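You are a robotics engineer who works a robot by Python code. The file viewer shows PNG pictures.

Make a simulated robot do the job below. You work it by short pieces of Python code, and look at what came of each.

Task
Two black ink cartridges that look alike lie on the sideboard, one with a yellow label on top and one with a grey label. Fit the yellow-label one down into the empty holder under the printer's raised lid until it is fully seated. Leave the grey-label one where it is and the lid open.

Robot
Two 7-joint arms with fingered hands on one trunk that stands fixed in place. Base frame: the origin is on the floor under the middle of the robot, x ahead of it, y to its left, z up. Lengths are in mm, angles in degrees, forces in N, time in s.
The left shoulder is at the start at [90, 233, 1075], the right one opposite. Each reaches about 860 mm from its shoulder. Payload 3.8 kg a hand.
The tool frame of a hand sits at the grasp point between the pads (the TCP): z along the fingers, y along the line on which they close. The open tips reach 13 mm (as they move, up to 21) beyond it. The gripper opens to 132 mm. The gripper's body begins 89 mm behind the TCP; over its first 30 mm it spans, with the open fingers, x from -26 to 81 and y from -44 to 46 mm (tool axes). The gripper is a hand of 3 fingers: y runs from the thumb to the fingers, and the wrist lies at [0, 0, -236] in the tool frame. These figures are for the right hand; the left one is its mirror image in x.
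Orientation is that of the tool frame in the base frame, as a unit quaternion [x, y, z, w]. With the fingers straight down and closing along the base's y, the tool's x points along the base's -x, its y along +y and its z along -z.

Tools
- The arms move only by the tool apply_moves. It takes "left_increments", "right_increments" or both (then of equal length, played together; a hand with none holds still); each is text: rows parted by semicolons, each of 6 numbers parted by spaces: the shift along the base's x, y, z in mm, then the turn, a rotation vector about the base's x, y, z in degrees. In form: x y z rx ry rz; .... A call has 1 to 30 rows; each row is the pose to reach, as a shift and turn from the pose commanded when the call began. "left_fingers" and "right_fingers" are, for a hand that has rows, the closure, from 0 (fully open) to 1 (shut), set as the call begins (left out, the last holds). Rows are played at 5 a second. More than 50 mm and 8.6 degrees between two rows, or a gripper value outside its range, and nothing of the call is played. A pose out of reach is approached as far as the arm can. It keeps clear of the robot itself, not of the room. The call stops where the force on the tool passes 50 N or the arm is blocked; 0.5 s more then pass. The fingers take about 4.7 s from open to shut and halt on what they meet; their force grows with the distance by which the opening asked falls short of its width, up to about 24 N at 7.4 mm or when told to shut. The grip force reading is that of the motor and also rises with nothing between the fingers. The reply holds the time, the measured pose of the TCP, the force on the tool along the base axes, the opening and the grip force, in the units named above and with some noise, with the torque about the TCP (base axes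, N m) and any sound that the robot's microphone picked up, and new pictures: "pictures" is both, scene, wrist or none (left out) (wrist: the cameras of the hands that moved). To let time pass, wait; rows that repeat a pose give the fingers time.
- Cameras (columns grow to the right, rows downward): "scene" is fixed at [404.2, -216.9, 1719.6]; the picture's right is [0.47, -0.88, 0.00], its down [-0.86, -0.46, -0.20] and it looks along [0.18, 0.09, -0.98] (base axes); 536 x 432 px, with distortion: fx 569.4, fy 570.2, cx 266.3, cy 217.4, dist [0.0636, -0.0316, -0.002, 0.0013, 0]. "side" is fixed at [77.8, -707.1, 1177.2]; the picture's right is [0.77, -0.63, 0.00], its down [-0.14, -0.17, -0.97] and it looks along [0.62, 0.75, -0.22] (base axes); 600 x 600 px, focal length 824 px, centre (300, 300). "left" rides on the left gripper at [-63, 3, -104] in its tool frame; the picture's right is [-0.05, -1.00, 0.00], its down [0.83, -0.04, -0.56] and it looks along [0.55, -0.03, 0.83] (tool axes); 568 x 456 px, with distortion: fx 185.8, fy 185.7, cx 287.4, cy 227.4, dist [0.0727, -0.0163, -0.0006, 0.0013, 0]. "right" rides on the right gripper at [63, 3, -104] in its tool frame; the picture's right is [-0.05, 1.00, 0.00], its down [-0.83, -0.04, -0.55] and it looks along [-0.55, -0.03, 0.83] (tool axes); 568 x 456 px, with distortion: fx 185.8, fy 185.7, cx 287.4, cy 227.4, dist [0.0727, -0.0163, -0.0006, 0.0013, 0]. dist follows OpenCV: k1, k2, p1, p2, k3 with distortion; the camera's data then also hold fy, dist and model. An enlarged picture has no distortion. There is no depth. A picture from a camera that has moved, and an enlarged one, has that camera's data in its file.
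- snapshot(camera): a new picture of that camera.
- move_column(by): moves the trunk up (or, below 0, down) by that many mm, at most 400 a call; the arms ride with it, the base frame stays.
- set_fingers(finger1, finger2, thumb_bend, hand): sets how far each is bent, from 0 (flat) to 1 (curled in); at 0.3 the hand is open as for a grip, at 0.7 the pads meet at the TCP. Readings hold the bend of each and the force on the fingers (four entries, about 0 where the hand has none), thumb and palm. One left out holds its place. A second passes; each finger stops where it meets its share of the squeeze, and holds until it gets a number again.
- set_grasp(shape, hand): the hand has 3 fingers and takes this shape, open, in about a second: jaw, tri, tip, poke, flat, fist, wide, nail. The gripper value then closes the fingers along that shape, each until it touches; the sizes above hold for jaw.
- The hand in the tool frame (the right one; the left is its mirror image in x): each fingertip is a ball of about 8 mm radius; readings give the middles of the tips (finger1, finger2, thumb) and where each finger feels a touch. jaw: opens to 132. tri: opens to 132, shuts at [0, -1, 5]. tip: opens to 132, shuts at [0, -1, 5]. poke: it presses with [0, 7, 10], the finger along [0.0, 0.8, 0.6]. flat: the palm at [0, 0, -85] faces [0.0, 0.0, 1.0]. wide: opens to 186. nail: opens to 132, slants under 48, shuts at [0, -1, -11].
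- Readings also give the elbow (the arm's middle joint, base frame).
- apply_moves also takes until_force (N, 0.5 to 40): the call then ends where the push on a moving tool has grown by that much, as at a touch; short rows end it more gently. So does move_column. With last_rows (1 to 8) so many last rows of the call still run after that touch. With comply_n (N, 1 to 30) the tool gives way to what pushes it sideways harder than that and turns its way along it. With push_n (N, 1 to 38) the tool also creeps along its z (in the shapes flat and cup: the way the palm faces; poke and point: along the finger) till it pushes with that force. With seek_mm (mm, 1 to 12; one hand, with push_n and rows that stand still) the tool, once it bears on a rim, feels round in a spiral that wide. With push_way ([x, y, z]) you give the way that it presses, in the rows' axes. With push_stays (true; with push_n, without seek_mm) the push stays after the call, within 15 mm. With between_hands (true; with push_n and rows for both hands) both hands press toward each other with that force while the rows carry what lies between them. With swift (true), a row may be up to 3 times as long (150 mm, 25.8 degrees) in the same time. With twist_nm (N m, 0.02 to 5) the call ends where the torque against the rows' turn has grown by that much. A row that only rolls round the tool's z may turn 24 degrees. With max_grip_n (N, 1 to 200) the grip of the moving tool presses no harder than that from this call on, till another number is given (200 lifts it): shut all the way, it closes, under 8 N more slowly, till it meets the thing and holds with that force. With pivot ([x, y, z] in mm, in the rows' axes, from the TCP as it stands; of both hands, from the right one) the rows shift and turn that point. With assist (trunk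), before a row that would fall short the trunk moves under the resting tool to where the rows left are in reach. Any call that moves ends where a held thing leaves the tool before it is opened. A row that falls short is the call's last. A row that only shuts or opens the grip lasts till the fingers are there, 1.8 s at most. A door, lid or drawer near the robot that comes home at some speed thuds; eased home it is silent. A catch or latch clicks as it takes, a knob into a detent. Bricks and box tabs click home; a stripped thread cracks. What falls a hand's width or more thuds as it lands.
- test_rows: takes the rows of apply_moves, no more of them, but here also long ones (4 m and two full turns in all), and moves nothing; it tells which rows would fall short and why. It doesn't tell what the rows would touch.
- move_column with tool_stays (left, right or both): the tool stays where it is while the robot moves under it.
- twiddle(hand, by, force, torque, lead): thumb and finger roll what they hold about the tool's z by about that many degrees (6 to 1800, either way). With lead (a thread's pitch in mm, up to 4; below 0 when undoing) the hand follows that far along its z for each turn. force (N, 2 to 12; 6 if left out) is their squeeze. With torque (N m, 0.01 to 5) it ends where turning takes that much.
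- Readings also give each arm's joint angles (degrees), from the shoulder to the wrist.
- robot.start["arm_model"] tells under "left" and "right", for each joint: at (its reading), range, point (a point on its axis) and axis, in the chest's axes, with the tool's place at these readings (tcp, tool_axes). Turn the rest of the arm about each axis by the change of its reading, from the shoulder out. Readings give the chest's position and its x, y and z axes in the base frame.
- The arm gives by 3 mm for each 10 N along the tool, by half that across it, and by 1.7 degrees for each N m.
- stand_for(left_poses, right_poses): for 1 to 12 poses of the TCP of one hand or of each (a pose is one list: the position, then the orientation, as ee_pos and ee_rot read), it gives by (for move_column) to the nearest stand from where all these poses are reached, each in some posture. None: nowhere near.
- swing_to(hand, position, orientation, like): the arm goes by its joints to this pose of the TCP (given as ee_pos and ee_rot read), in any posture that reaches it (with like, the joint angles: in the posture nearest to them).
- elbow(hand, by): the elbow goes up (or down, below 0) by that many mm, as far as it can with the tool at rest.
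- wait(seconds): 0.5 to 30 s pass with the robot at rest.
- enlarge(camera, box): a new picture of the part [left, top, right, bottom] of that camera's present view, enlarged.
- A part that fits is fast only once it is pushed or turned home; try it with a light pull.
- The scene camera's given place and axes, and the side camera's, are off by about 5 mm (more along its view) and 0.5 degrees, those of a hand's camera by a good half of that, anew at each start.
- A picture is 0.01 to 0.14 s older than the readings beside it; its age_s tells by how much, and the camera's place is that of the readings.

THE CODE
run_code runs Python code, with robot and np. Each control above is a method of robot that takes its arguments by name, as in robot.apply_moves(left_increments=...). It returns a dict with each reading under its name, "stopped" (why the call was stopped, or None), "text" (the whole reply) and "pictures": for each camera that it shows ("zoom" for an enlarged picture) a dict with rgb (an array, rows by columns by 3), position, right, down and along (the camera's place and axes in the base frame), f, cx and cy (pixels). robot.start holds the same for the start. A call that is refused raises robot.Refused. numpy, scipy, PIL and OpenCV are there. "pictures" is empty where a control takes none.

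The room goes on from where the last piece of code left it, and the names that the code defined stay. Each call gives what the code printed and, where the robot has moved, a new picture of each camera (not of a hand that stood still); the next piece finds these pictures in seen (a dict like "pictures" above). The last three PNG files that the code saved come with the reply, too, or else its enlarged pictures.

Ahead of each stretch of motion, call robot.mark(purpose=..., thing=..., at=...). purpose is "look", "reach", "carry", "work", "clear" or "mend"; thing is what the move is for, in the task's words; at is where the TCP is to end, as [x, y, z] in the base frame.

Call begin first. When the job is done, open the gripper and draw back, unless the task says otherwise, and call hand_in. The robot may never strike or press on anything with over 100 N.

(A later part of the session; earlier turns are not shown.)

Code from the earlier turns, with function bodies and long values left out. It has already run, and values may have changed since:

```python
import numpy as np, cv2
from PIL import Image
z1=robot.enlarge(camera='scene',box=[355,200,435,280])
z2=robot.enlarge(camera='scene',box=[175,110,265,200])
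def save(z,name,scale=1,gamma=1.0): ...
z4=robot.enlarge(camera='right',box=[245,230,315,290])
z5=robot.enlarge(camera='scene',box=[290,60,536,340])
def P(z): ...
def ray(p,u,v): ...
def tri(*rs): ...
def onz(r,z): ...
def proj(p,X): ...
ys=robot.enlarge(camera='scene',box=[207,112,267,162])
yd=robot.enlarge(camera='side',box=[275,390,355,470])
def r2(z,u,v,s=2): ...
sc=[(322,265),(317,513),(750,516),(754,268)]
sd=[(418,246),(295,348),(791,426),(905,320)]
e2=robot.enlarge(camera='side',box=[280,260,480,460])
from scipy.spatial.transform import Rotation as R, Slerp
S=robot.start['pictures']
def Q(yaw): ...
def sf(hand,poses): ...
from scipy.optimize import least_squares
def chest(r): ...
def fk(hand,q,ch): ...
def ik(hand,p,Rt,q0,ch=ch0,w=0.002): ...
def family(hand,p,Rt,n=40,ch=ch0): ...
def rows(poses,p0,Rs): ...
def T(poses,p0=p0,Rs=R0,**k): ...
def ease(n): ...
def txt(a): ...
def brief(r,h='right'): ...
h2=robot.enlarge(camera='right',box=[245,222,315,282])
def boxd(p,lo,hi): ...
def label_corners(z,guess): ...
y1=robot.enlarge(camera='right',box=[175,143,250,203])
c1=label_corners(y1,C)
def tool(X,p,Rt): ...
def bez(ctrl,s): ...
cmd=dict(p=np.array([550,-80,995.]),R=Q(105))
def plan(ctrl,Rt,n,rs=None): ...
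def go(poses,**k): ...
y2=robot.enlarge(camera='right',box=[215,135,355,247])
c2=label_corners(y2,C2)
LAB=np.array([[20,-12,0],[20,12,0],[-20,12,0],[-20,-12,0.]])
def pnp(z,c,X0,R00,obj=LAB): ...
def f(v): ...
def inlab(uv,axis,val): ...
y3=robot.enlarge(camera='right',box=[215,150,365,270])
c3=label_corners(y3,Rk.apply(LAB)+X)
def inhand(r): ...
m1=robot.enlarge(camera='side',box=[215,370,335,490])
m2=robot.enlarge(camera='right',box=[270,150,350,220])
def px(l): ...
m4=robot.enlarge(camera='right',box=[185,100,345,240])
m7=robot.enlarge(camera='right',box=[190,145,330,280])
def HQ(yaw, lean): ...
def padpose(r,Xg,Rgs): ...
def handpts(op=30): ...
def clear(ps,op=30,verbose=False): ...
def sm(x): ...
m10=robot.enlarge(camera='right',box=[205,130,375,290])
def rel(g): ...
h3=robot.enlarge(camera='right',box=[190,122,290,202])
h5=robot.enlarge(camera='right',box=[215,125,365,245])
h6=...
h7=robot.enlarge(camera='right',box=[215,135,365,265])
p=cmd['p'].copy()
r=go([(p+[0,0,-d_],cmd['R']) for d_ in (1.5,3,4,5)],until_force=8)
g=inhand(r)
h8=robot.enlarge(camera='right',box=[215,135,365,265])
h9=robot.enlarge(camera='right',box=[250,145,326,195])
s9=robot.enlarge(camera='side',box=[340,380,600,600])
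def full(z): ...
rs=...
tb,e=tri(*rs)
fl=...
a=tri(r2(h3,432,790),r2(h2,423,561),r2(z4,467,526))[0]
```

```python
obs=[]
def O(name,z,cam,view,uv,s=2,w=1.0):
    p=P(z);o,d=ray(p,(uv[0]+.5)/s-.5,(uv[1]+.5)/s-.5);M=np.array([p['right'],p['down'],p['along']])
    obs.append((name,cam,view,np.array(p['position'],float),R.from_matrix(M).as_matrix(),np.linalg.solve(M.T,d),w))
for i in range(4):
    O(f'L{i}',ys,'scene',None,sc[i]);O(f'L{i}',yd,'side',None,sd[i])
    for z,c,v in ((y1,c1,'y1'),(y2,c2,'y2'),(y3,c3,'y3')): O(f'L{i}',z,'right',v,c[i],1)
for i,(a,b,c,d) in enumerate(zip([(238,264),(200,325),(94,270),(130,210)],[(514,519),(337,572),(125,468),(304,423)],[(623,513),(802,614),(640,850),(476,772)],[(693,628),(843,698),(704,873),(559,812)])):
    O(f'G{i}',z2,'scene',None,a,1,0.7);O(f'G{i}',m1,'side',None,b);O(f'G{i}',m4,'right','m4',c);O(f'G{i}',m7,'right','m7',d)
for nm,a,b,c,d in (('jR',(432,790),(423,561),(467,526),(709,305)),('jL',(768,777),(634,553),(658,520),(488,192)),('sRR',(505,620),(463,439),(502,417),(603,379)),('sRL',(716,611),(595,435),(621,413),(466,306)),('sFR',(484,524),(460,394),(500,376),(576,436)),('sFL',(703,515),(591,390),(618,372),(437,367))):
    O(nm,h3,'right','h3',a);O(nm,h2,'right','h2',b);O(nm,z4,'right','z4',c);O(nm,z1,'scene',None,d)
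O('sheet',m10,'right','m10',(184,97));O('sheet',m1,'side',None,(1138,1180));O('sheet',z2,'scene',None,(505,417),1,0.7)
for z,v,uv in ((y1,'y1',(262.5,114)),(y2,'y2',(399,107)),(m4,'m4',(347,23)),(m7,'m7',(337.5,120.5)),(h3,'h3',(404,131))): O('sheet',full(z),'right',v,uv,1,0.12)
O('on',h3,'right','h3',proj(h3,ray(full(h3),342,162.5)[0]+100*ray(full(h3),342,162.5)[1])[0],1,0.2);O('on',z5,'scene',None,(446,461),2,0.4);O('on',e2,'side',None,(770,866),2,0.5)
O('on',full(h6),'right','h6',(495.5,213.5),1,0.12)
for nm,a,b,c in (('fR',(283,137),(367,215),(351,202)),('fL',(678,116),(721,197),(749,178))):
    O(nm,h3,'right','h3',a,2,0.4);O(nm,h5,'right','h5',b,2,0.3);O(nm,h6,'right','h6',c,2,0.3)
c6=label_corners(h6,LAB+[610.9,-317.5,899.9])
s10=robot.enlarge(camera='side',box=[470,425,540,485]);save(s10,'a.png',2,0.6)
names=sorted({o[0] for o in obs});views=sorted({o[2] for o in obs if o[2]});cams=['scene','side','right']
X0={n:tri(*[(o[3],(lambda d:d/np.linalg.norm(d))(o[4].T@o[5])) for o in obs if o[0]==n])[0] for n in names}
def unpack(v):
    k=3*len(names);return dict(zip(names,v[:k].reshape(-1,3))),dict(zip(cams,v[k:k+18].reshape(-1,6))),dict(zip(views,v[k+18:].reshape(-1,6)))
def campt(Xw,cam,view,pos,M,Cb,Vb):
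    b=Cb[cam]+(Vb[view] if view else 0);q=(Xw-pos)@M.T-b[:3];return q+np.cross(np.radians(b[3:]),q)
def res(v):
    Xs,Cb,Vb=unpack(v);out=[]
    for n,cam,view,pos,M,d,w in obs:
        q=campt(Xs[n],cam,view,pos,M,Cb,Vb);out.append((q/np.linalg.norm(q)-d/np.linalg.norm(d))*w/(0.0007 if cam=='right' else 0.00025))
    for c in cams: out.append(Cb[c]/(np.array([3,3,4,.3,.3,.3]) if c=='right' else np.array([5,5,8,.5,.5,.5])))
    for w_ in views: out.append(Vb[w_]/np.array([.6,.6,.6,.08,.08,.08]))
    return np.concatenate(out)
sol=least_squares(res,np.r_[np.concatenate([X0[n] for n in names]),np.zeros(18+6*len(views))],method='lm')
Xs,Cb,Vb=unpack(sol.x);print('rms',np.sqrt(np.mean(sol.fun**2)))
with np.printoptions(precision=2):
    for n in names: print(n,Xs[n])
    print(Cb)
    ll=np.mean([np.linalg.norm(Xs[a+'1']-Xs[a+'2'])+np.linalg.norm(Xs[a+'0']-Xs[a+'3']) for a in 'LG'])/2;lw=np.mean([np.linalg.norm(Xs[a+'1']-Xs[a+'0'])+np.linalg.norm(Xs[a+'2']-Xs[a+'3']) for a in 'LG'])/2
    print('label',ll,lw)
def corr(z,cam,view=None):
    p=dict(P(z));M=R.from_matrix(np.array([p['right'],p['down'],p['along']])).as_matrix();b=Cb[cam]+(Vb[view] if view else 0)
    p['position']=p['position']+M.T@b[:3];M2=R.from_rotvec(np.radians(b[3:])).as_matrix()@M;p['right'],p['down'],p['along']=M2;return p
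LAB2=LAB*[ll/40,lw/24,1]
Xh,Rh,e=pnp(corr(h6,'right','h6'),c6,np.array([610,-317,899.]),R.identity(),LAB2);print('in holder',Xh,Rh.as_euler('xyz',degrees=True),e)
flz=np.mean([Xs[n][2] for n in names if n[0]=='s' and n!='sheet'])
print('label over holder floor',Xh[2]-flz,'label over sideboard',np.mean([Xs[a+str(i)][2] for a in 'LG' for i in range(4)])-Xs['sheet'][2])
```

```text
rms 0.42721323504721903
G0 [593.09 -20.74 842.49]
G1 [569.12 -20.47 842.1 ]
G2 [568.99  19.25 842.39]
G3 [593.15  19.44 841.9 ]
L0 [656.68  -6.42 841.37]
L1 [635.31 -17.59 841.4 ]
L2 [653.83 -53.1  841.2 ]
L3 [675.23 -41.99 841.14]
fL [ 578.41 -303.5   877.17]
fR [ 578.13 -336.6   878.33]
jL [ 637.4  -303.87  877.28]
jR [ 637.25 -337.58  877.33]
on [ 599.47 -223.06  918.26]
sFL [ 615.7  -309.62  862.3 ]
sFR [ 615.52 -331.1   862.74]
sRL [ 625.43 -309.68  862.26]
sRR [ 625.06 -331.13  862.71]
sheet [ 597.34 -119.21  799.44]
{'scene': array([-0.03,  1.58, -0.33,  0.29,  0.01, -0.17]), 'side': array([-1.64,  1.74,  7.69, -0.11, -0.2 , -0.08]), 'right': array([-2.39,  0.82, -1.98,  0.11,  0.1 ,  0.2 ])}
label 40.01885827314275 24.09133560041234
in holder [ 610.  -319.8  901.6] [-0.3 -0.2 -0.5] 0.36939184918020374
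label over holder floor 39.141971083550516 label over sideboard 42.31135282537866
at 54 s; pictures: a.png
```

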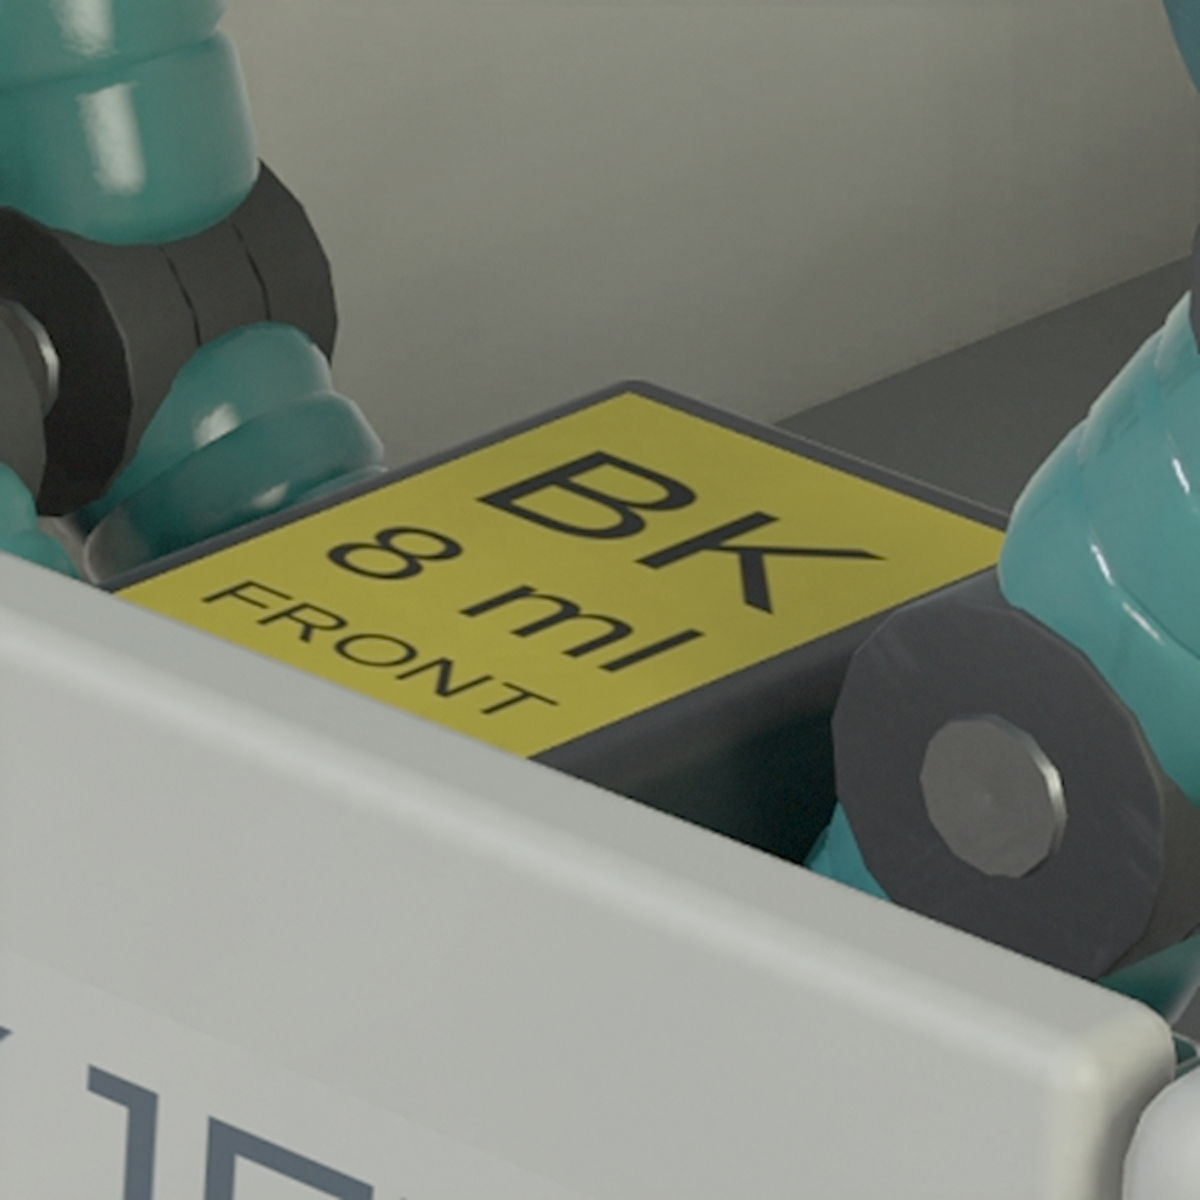

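```python
print('side check',tri(r2(corr(s10,'side'),629,392),ray(corr(h6,'right','h6'),*c6[1]))[0][2]-flz)
robot.mark(purpose='work',thing='yellow-label cartridge',at=[609,-319,893])
p=cmd['p'].copy();print(p)
r=go([(p+[0,0,d_],cmd['R']) for d_ in (3,6,8.5,10,11)])
print([l for l in r['text'].splitlines() if not l.startswith('left')][-3:])
g=inhand(r)
s11=robot.enlarge(camera='side',box=[470,425,540,485]);save(s11,'a.png',2,0.6)
```

```text
side check 37.986118403957335
[ 608.8 -318.7  881.9]
t 55.5 stopped None
  ee_pos [611.7, -318.6, 893.3]
  ee_rot [0.004, 1.0, 0.0, 0.0]
  ft_force [-0.3, -0.3, -0.2]
  wrist_torque [0.0, -0.02, -0.01]
  grip_width 26.7
  gripper_force 6.4
  finger forces [3.5, 2.7, 0.0, 0.1, 6.3, 0.0]
  fingertips [[12.8, 21.6, 4.7], [-12.0, 21.0, 6.2], [0.4, -22.4, 3.3]]
  joint angles [108.2, 69.8, -68.7, 74.3, -85.6, 95.0, 120.1]
  elbow [337.1, -441.5, 1104.1]
  chest [44.8, 0.3, 1063.7]
['trunk travel left (down, up): [-364.0, 117.0]', 'chest position: [44.8, 0.3, 1063.7]', 'chest axes: [[0.8844, 0.0, -0.4667], [0.0, 1.0, 0.0], [0.4667, 0.0, 0.8844]]']
cartridge top [ 611.3 -317.   902.8] euler [-0.4  1.7 -0.4] err 0.26 in tool [ 0.4  1.6 -9.5] [-0.4  1.7  0.1]
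at 56 s; pictures: scene, right, side, a.png
```

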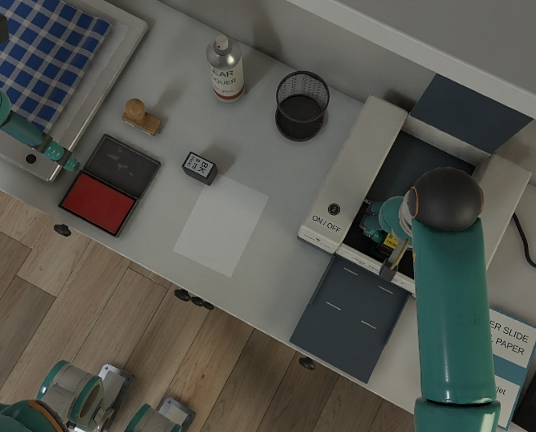

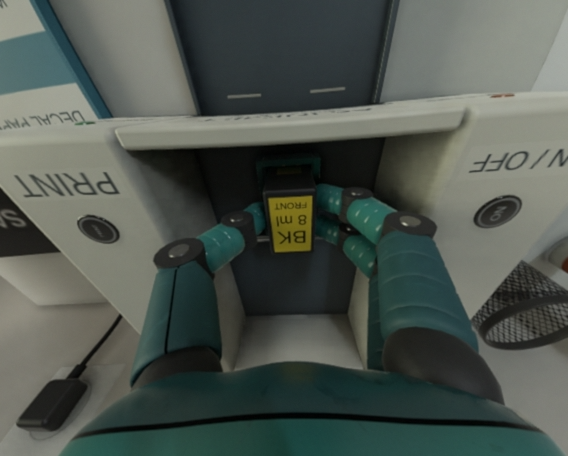

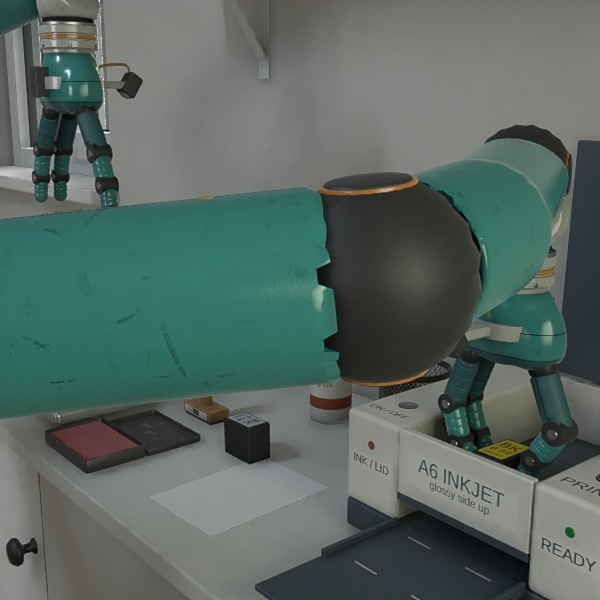

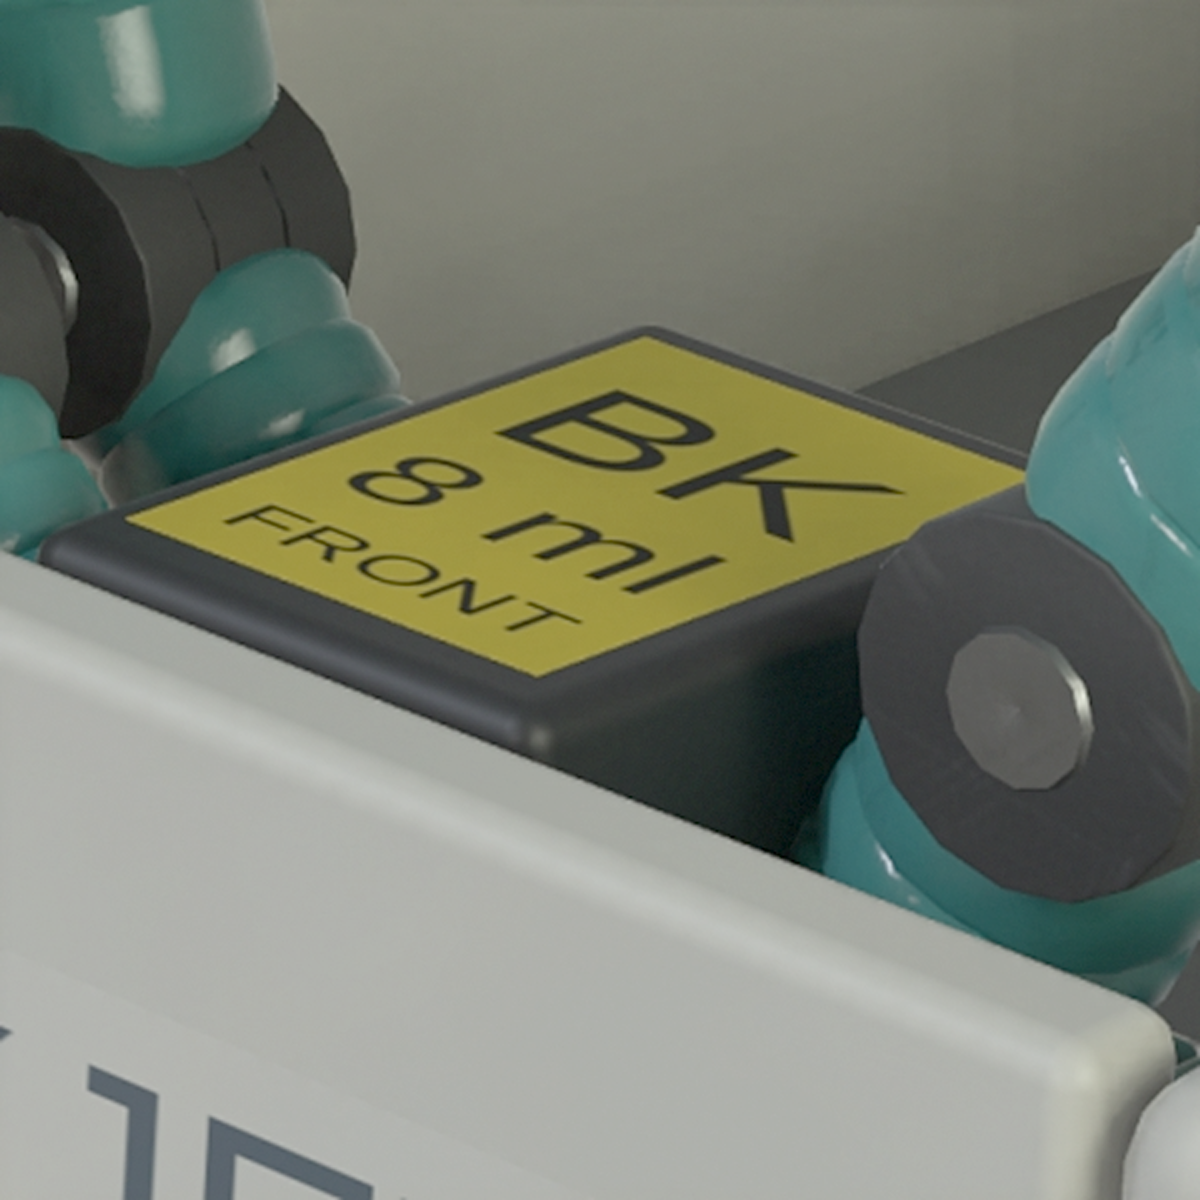

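```python
robot.mark(purpose='work',thing='yellow-label cartridge',at=[609,-319,889])
p=cmd['p'].copy()
r=go([(p+[-1.0,0,-d_],cmd['R']) for d_ in (1.5,3,4,5)],until_force=2.5)
g=inhand(r)
r=go([(cmd['p'],cmd['R'])],right_fingers=0.70)
g=inhand(r)
s12=robot.enlarge(camera='side',box=[470,425,540,485]);save(s12,'a.png',2,0.6)
robot.mark(purpose='reach',thing='yellow-label cartridge',at=[610,-319,919])
r=go(plan([[609.5,-318.7,920]],cmd['R'],4))
s13=robot.enlarge(camera='side',box=[460,400,560,490]);save(s13,'b.png',2,0.6)
```

```text
t 56.6 stopped None
  ee_pos [609.2, -319.7, 890.0]
  ee_rot [0.004, 1.0, 0.0, 0.0]
  ft_force [1.2, -0.3, 1.4]
  wrist_torque [0.0, -0.02, -0.03]
  grip_width 26.7
  gripper_force 6.8
  finger forces [5.7, 2.6, 0.0, 0.0, 6.5, 0.0]
  fingertips [[12.8, 21.6, 4.7], [-12.0, 21.0, 6.2], [0.4, -22.4, 3.3]]
  joint angles [107.7, 70.1, -68.6, 75.0, -85.6, 94.6, 120.5]
  elbow [337.9, -441.3, 1104.6]
  chest [44.7, 0.3, 1063.7]
cartridge top [ 609.7 -316.9  899.6] euler [-0.   1.  -0.4] err 0.21 in tool [-0.5  2.8 -9.6] [-0.   1.   0.1]
t 57.8 stopped None
  ee_pos [608.0, -318.8, 888.5]
  ee_rot [0.002, 1.0, 0.0, 0.0]
  ft_force [-0.7, -0.3, -0.3]
  wrist_torque [-0.02, -0.01, 0.05]
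  grip_width 38.7
  gripper_force 0.1
  finger forces [0.1, 0.0, 0.0, 0.1, 0.0, 0.0]
  fingertips [[11.8, 27.8, 5.4], [-12.4, 27.0, 4.7], [0.2, -29.2, 3.9]]
  joint angles [107.6, 70.1, -68.7, 75.1, -85.6, 94.5, 120.4]
  elbow [336.4, -443.6, 1101.1]
  chest [44.7, 0.3, 1063.7]
cartridge top [ 609.7 -319.   899.2] euler [0.2 0.1 1.3] err 0.22 in tool [ -1.7  -0.2 -10.7] [0.2 0.1 1.5]
t 59.0 stopped None
  ee_pos [611.2, -319.5, 921.8]
  ee_rot [0.004, 1.0, 0.0, 0.001]
  ft_force [-0.3, 0.2, -0.6]
  wrist_torque [0.01, 0.0, 0.0]
  grip_width 39.2
  gripper_force 0.1
  finger forces [0.0, 0.0, 0.0, 0.0, 0.0, 0.0]
  fingertips [[11.8, 27.8, 5.4], [-12.3, 27.8, 4.6], [0.2, -29.2, 3.9]]
  joint angles [110.9, 69.6, -67.9, 72.6, -85.1, 98.3, 119.4]
  elbow [338.0, -436.8, 1112.2]
  chest [44.7, 0.3, 1063.7]
at 59 s; pictures: scene, right, side, a.png, b.png
```

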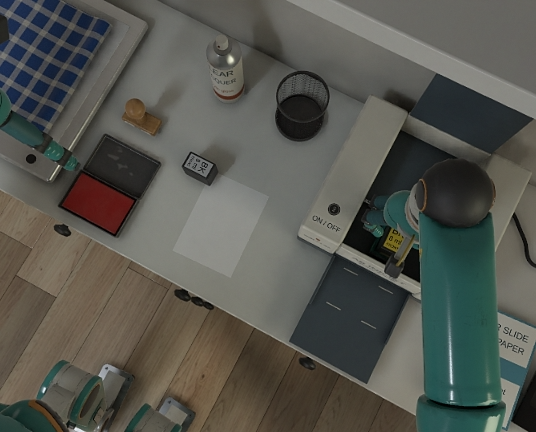

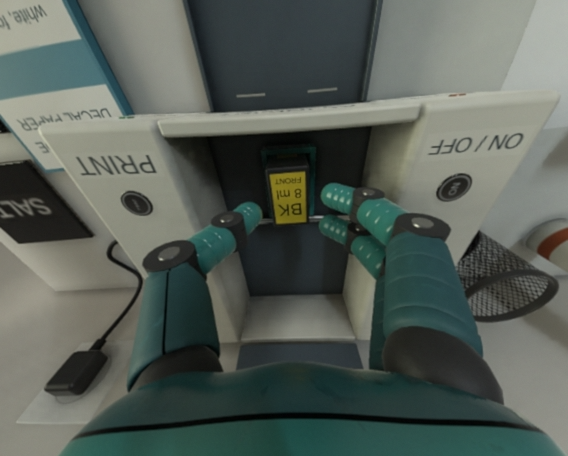

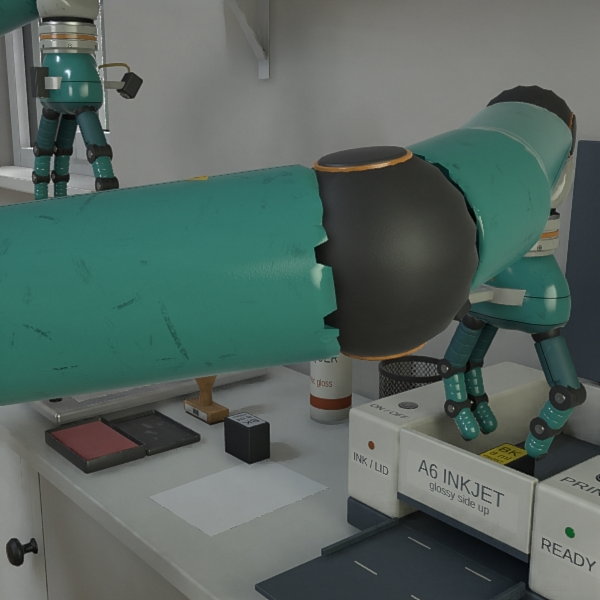

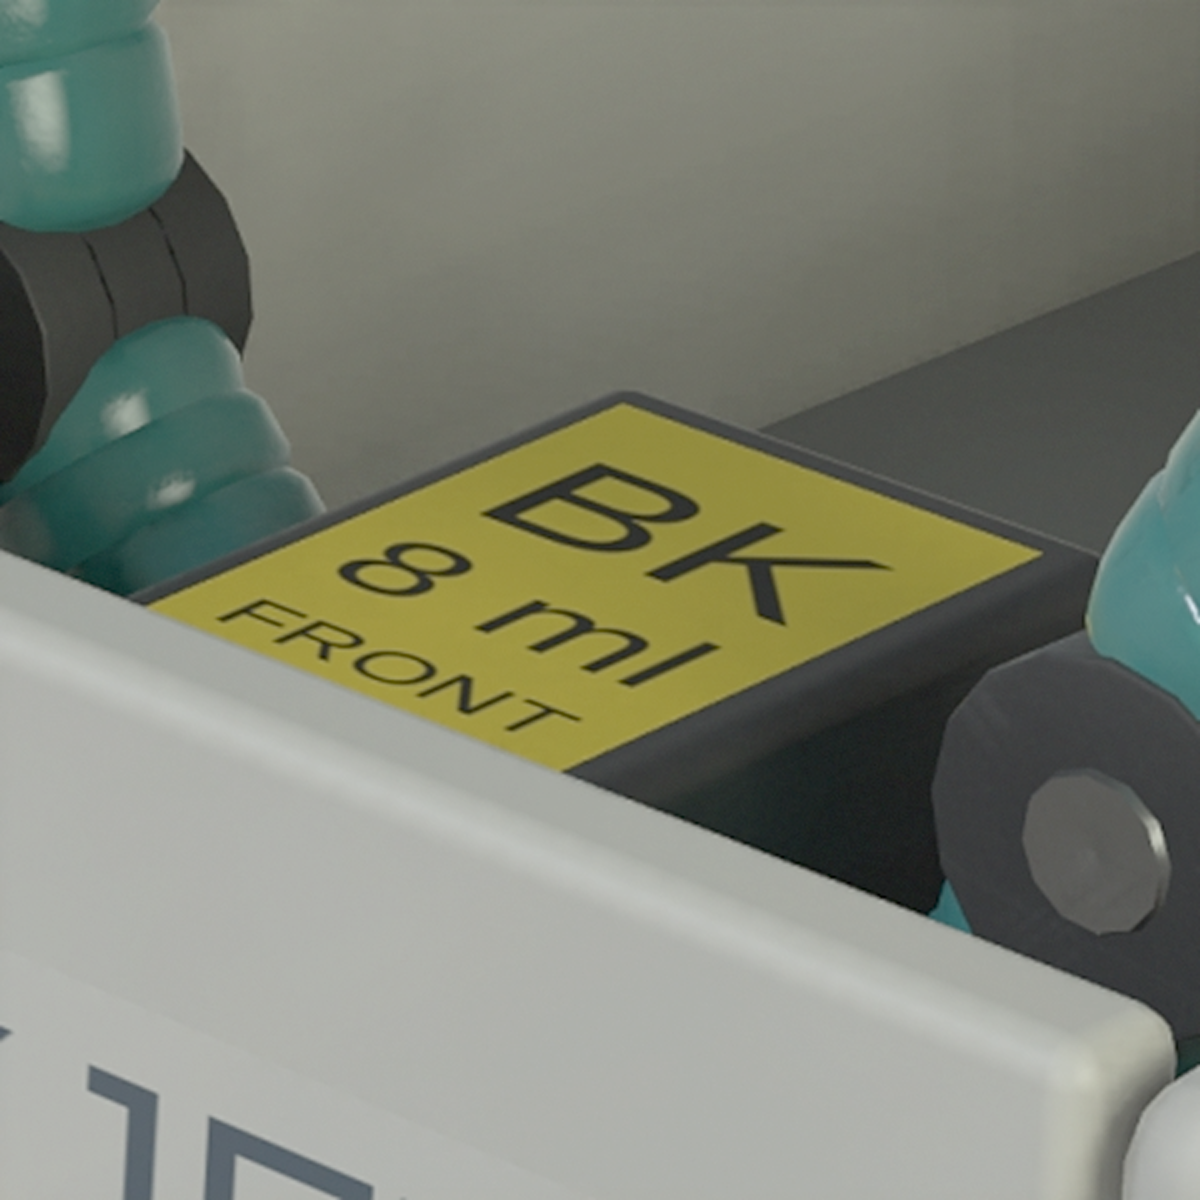

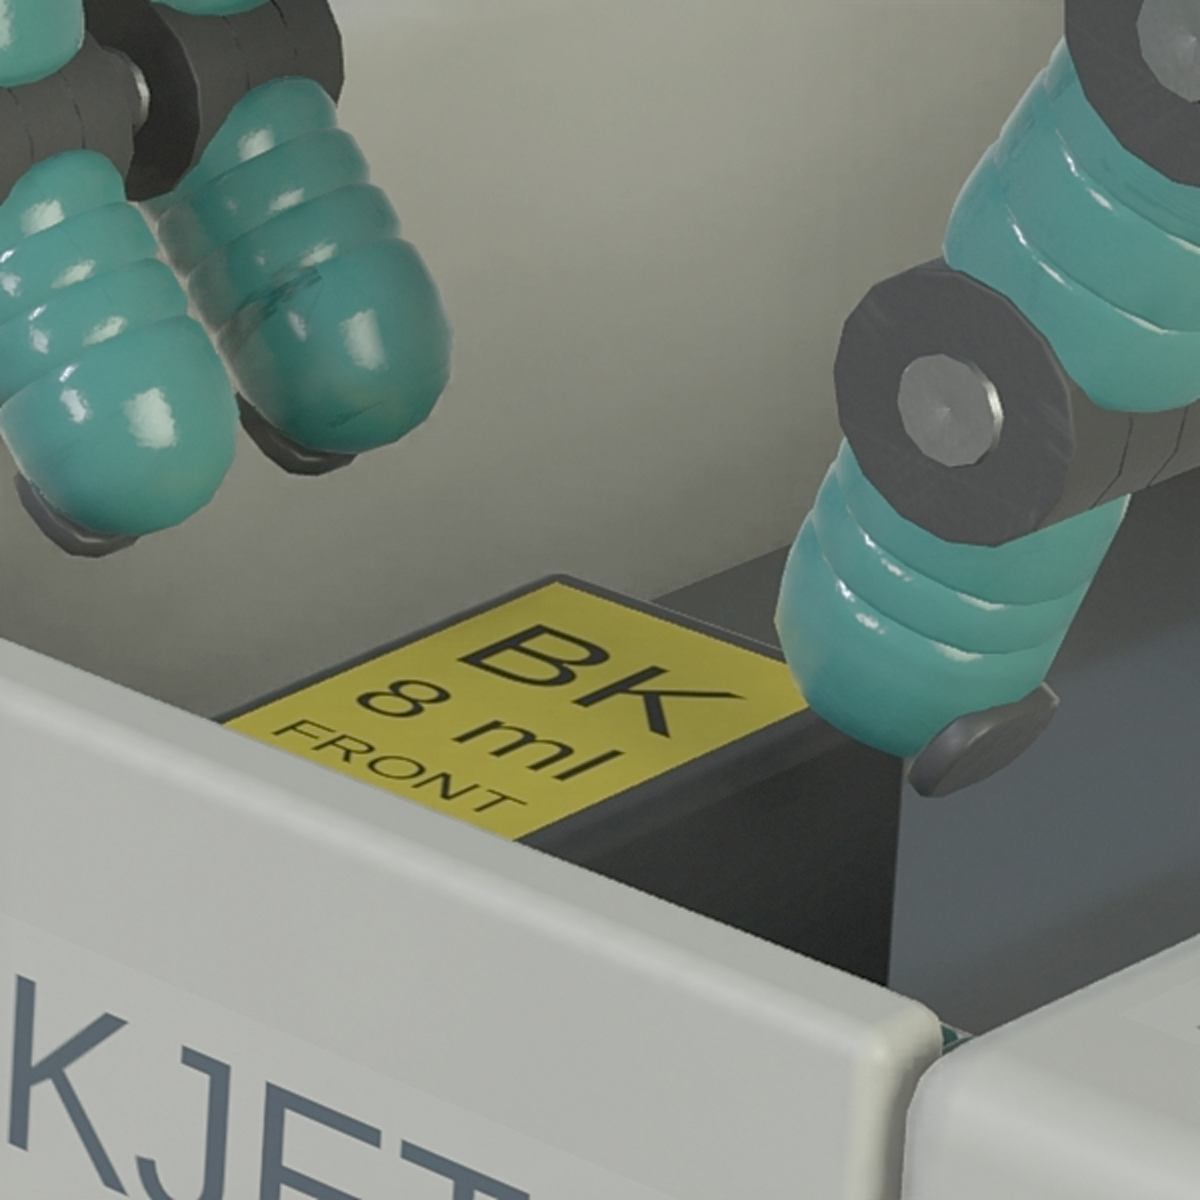

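```python
robot.mark(purpose='work',thing='yellow-label cartridge',at=[610,-320,914])
r=go([(cmd['p'],cmd['R'])],right_fingers=1.0,max_grip_n=10)
p=cmd['p'].copy()
r=go([(p+[0,-1*min(1,d_/4),-d_],cmd['R']) for d_ in (2,4,6,8,10,12,14,16,18,20,22)],until_force=20)
print([l for l in r['text'].splitlines() if not l.startswith('left')][-9:])
s14=robot.enlarge(camera='side',box=[460,400,560,490]);save(s14,'b.png',2,0.6)
```

```text
t 60.9 stopped None
  ee_pos [611.2, -319.3, 921.7]
  ee_rot [0.002, 1.0, 0.0, 0.0]
  ft_force [0.3, 0.3, -0.3]
  wrist_torque [0.01, -0.01, 0.01]
  grip_width 0.1
  gripper_force 4.4
  finger forces [0.1, 0.0, 0.0, 0.0, 0.0, 0.1]
  fingertips [[12.1, 5.2, 4.7], [-12.1, 6.2, 4.2], [-0.2, -4.4, 4.3]]
  joint angles [110.9, 69.6, -67.9, 72.6, -85.1, 98.3, 119.4]
  elbow [338.0, -436.8, 1112.2]
  chest [44.7, 0.3, 1063.7]
t 63.5 stopped stopped in row 10 (right hand): the force on the tool changed by as much as was asked; the commanded pose now lies on the row's line, as far along as the tool got
  ee_pos [610.6, -320.4, 915.6]
  ee_rot [0.002, 1.0, 0.0, 0.0]
  ft_force [0.7, 0.5, 3.0]
  wrist_torque [0.01, 0.03, -0.01]
  grip_width 0.1
  gripper_force 10.0
  finger forces [0.0, 0.0, 0.0, 0.0, 0.0, 0.0]
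  fingertips [[11.8, 2.3, 4.1], [-11.7, 3.9, 4.1], [0.3, -3.3, 2.9]]
  joint angles [110.1, 69.7, -67.8, 73.1, -85.3, 97.7, 119.6]
  elbow [338.8, -437.8, 1108.5]
  chest [42.2, 0.7, 1062.7]
['right_finger forces: [0.0, 0.0, 0.0, 0.0, 0.0, 0.0]', 'right_fingertips: [[11.8, 2.3, 4.1], [-11.7, 3.9, 4.1], [0.3, -3.3, 2.9]]', 'right_joint angles: [110.1, 69.7, -67.8, 73.1, -85.3, 97.7, 119.6]', 'right_elbow: [338.8, -437.8, 1108.5]', "right joints allow a turn about the tool's z of: [50.0, -290.0]", 'trunk travel left (down, up): [-364.0, 117.0]', 'chest position: [42.2, 0.7, 1062.7]', 'chest axes: [[0.8846, -0.0001, -0.4664], [0.0, 1.0, -0.0002], [0.4664, 0.0002, 0.8846]]', "stopped in row 10 (right hand): the force on the tool changed by as much as was asked; the commanded pose now lies on the row's line, as far along as the tool got"]
at 64 s; pictures: scene, right, side, b.png
```

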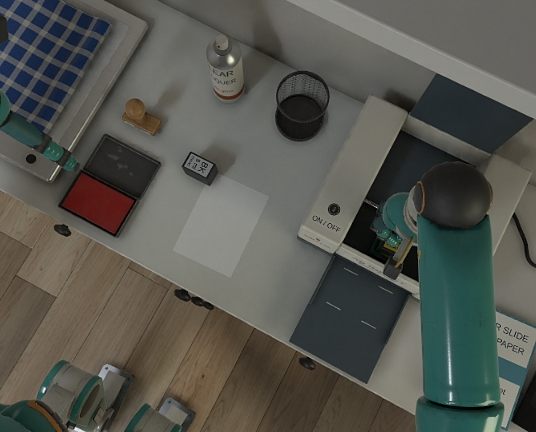

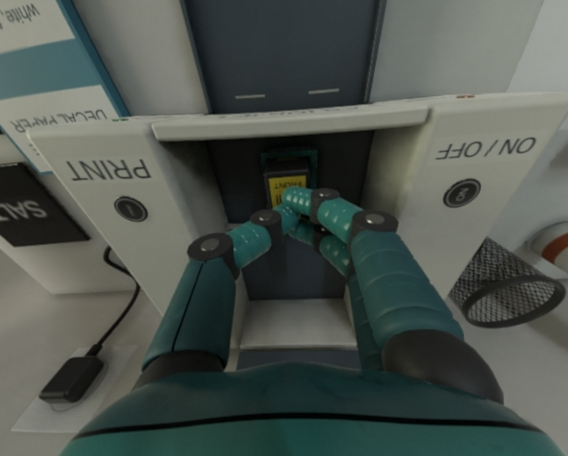

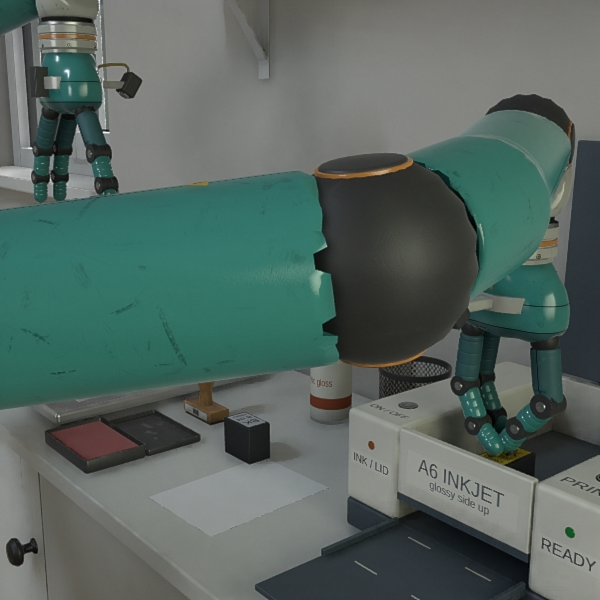

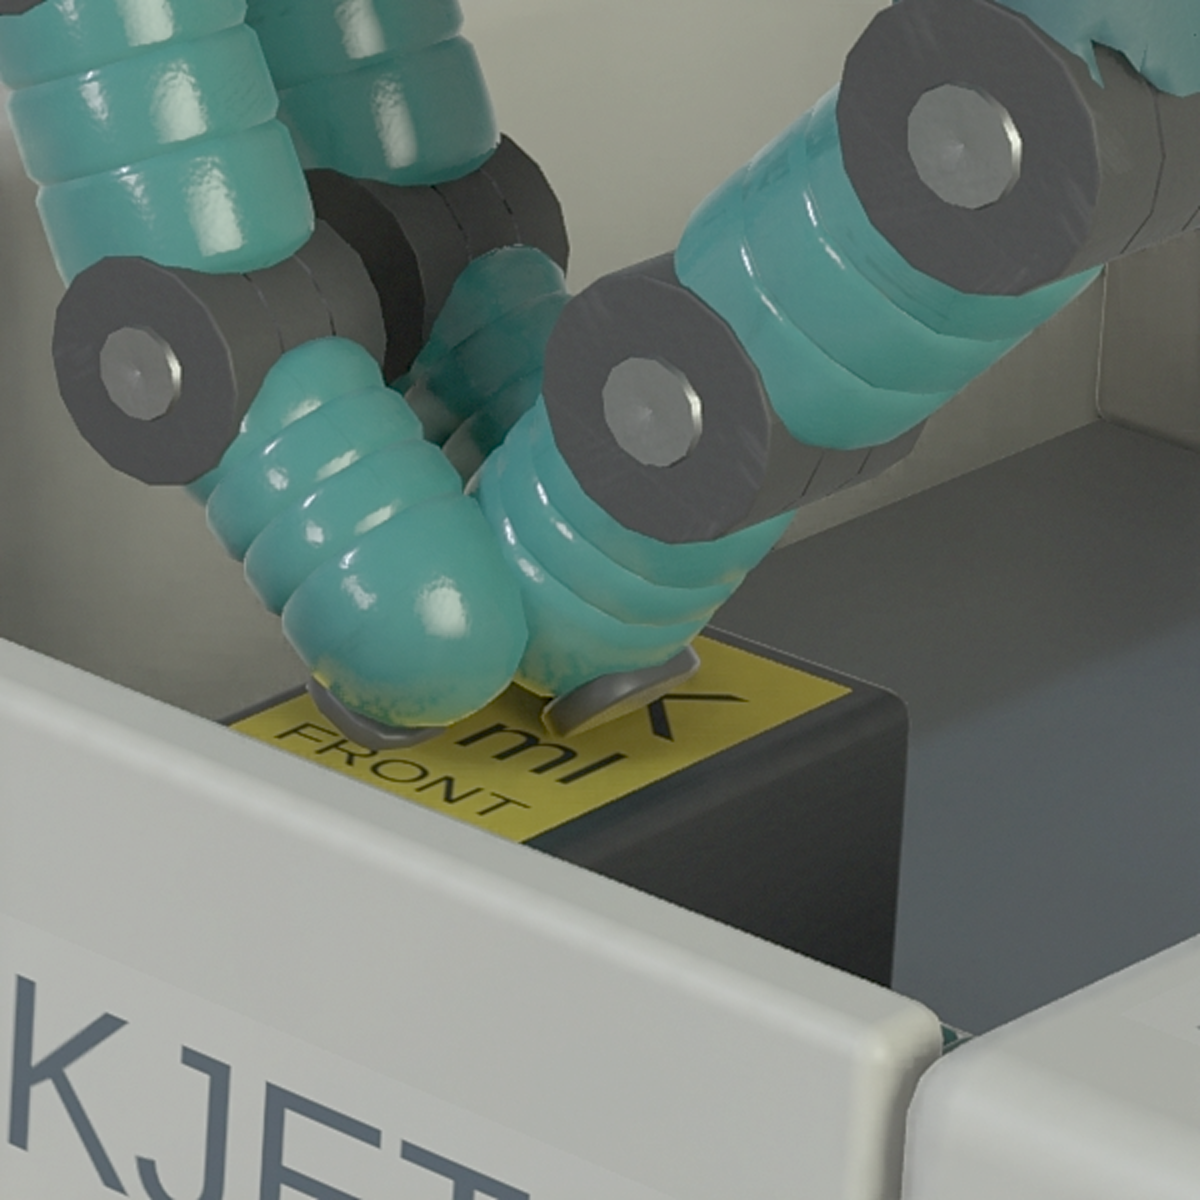

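```python
ps=plan([[610,-320,990],[590,-322,1000],[440,-335,1000]],Q(0),14)
clear(ps[5:],80)
tr=robot.test_rows(right_increments=rows(ps,cmd['p'],cmd['R']))['text'];print(tr)
if tr.startswith('every row'):
    robot.mark(purpose='clear',thing='yellow-label cartridge',at=[440,-335,1000])
    r=go(ps,right_fingers=0.0,max_grip_n=200)
    f1=robot.enlarge(camera='scene',box=[355,200,435,280]);save(f1,'a.png',2,0.55)
    f2=robot.enlarge(camera='scene',box=[175,110,265,200])
    Image.fromarray(np.hstack([P(z2)['rgb'],P(f2)['rgb']])).save('b.png')
    f3=robot.enlarge(camera='right',box=[240,195,350,290]);save(f3,'c.png',2,0.55)
```

```text
clear grey/printer/cup/can/table [270.8  48.8 185.8 284.5 159.8] [0 0 0 0 0]
every row is in reach
right fingertips at the last pose, as now bent (base frame): [[428.0, -333.0, 994.0], [452.0, -331.0, 994.0], [440.0, -338.0, 995.0]]
t 66.7 stopped None
  ee_pos [440.3, -333.7, 997.1]
  ee_rot [0.002, 1.0, 0.0, 0.0]
  ft_force [-0.2, -0.5, -0.6]
  wrist_torque [-0.03, -0.02, -0.01]
  grip_width 131.2
  gripper_force 0.1
  finger forces [0.0, 0.1, 0.0, 0.0, 0.1, 0.1]
  fingertips [[11.9, 74.0, 5.3], [-12.6, 74.3, 4.9], [0.0, -74.6, 4.2]]
  joint angles [110.7, 96.4, -58.4, 111.4, -69.6, 103.6, 135.9]
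  elbow [218.6, -520.8, 1153.4]
  chest [42.7, 0.5, 1062.8]
at 67 s; pictures: scene, right, side, a.png, b.png, c.png
```

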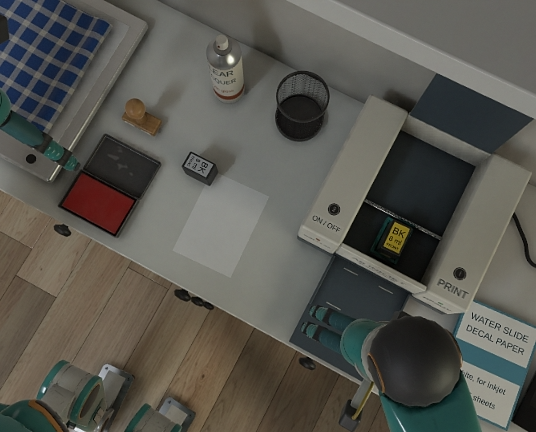

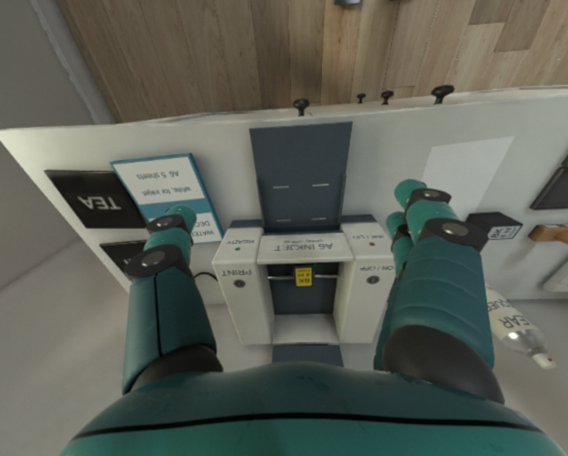

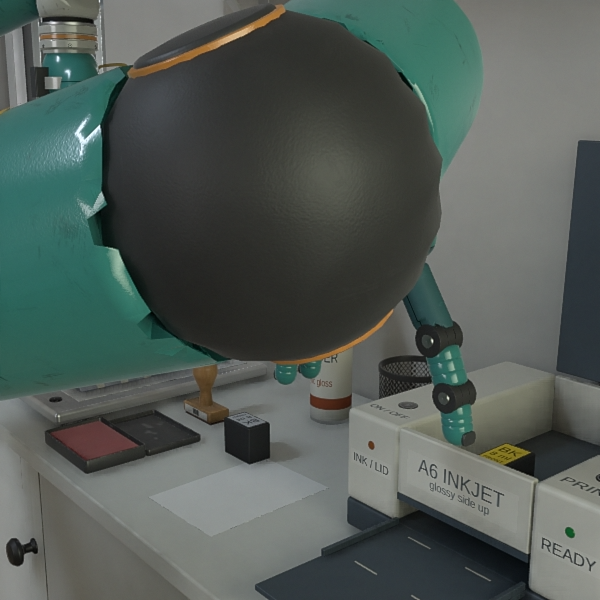

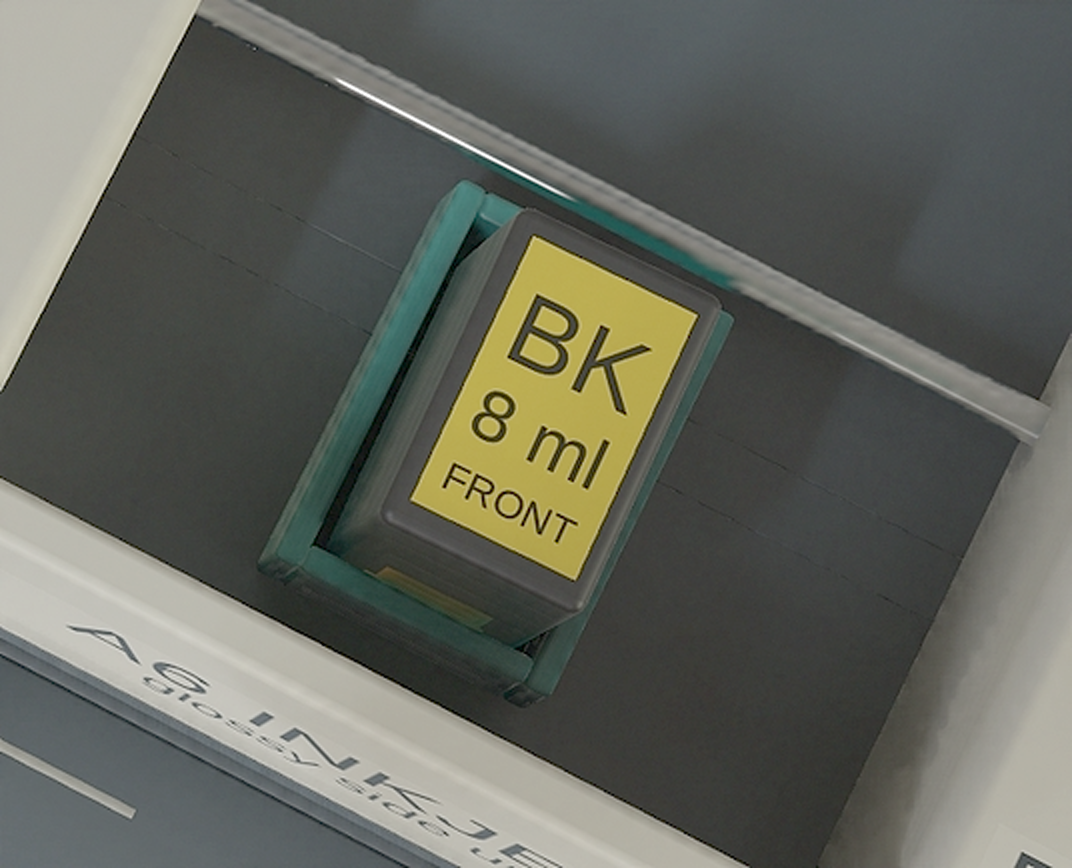

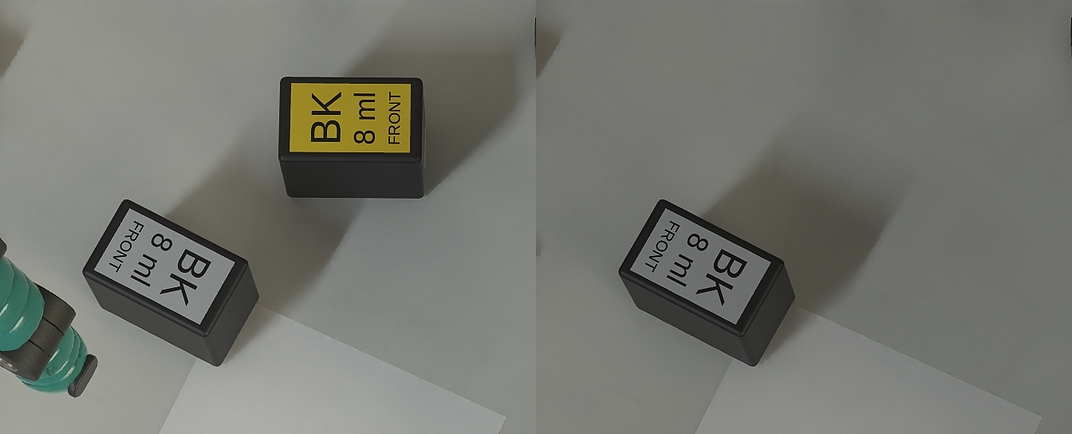

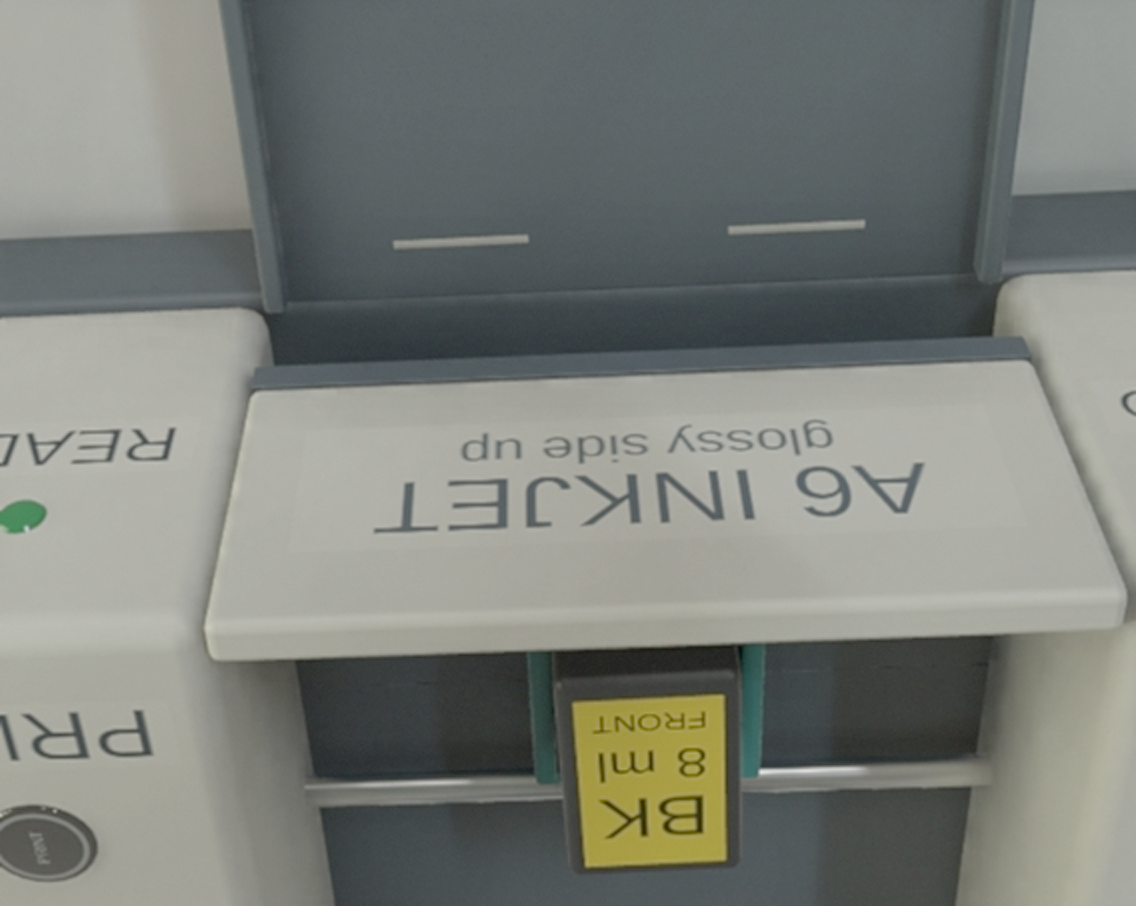

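Request:
hand_in()

```text
Handed in.
```

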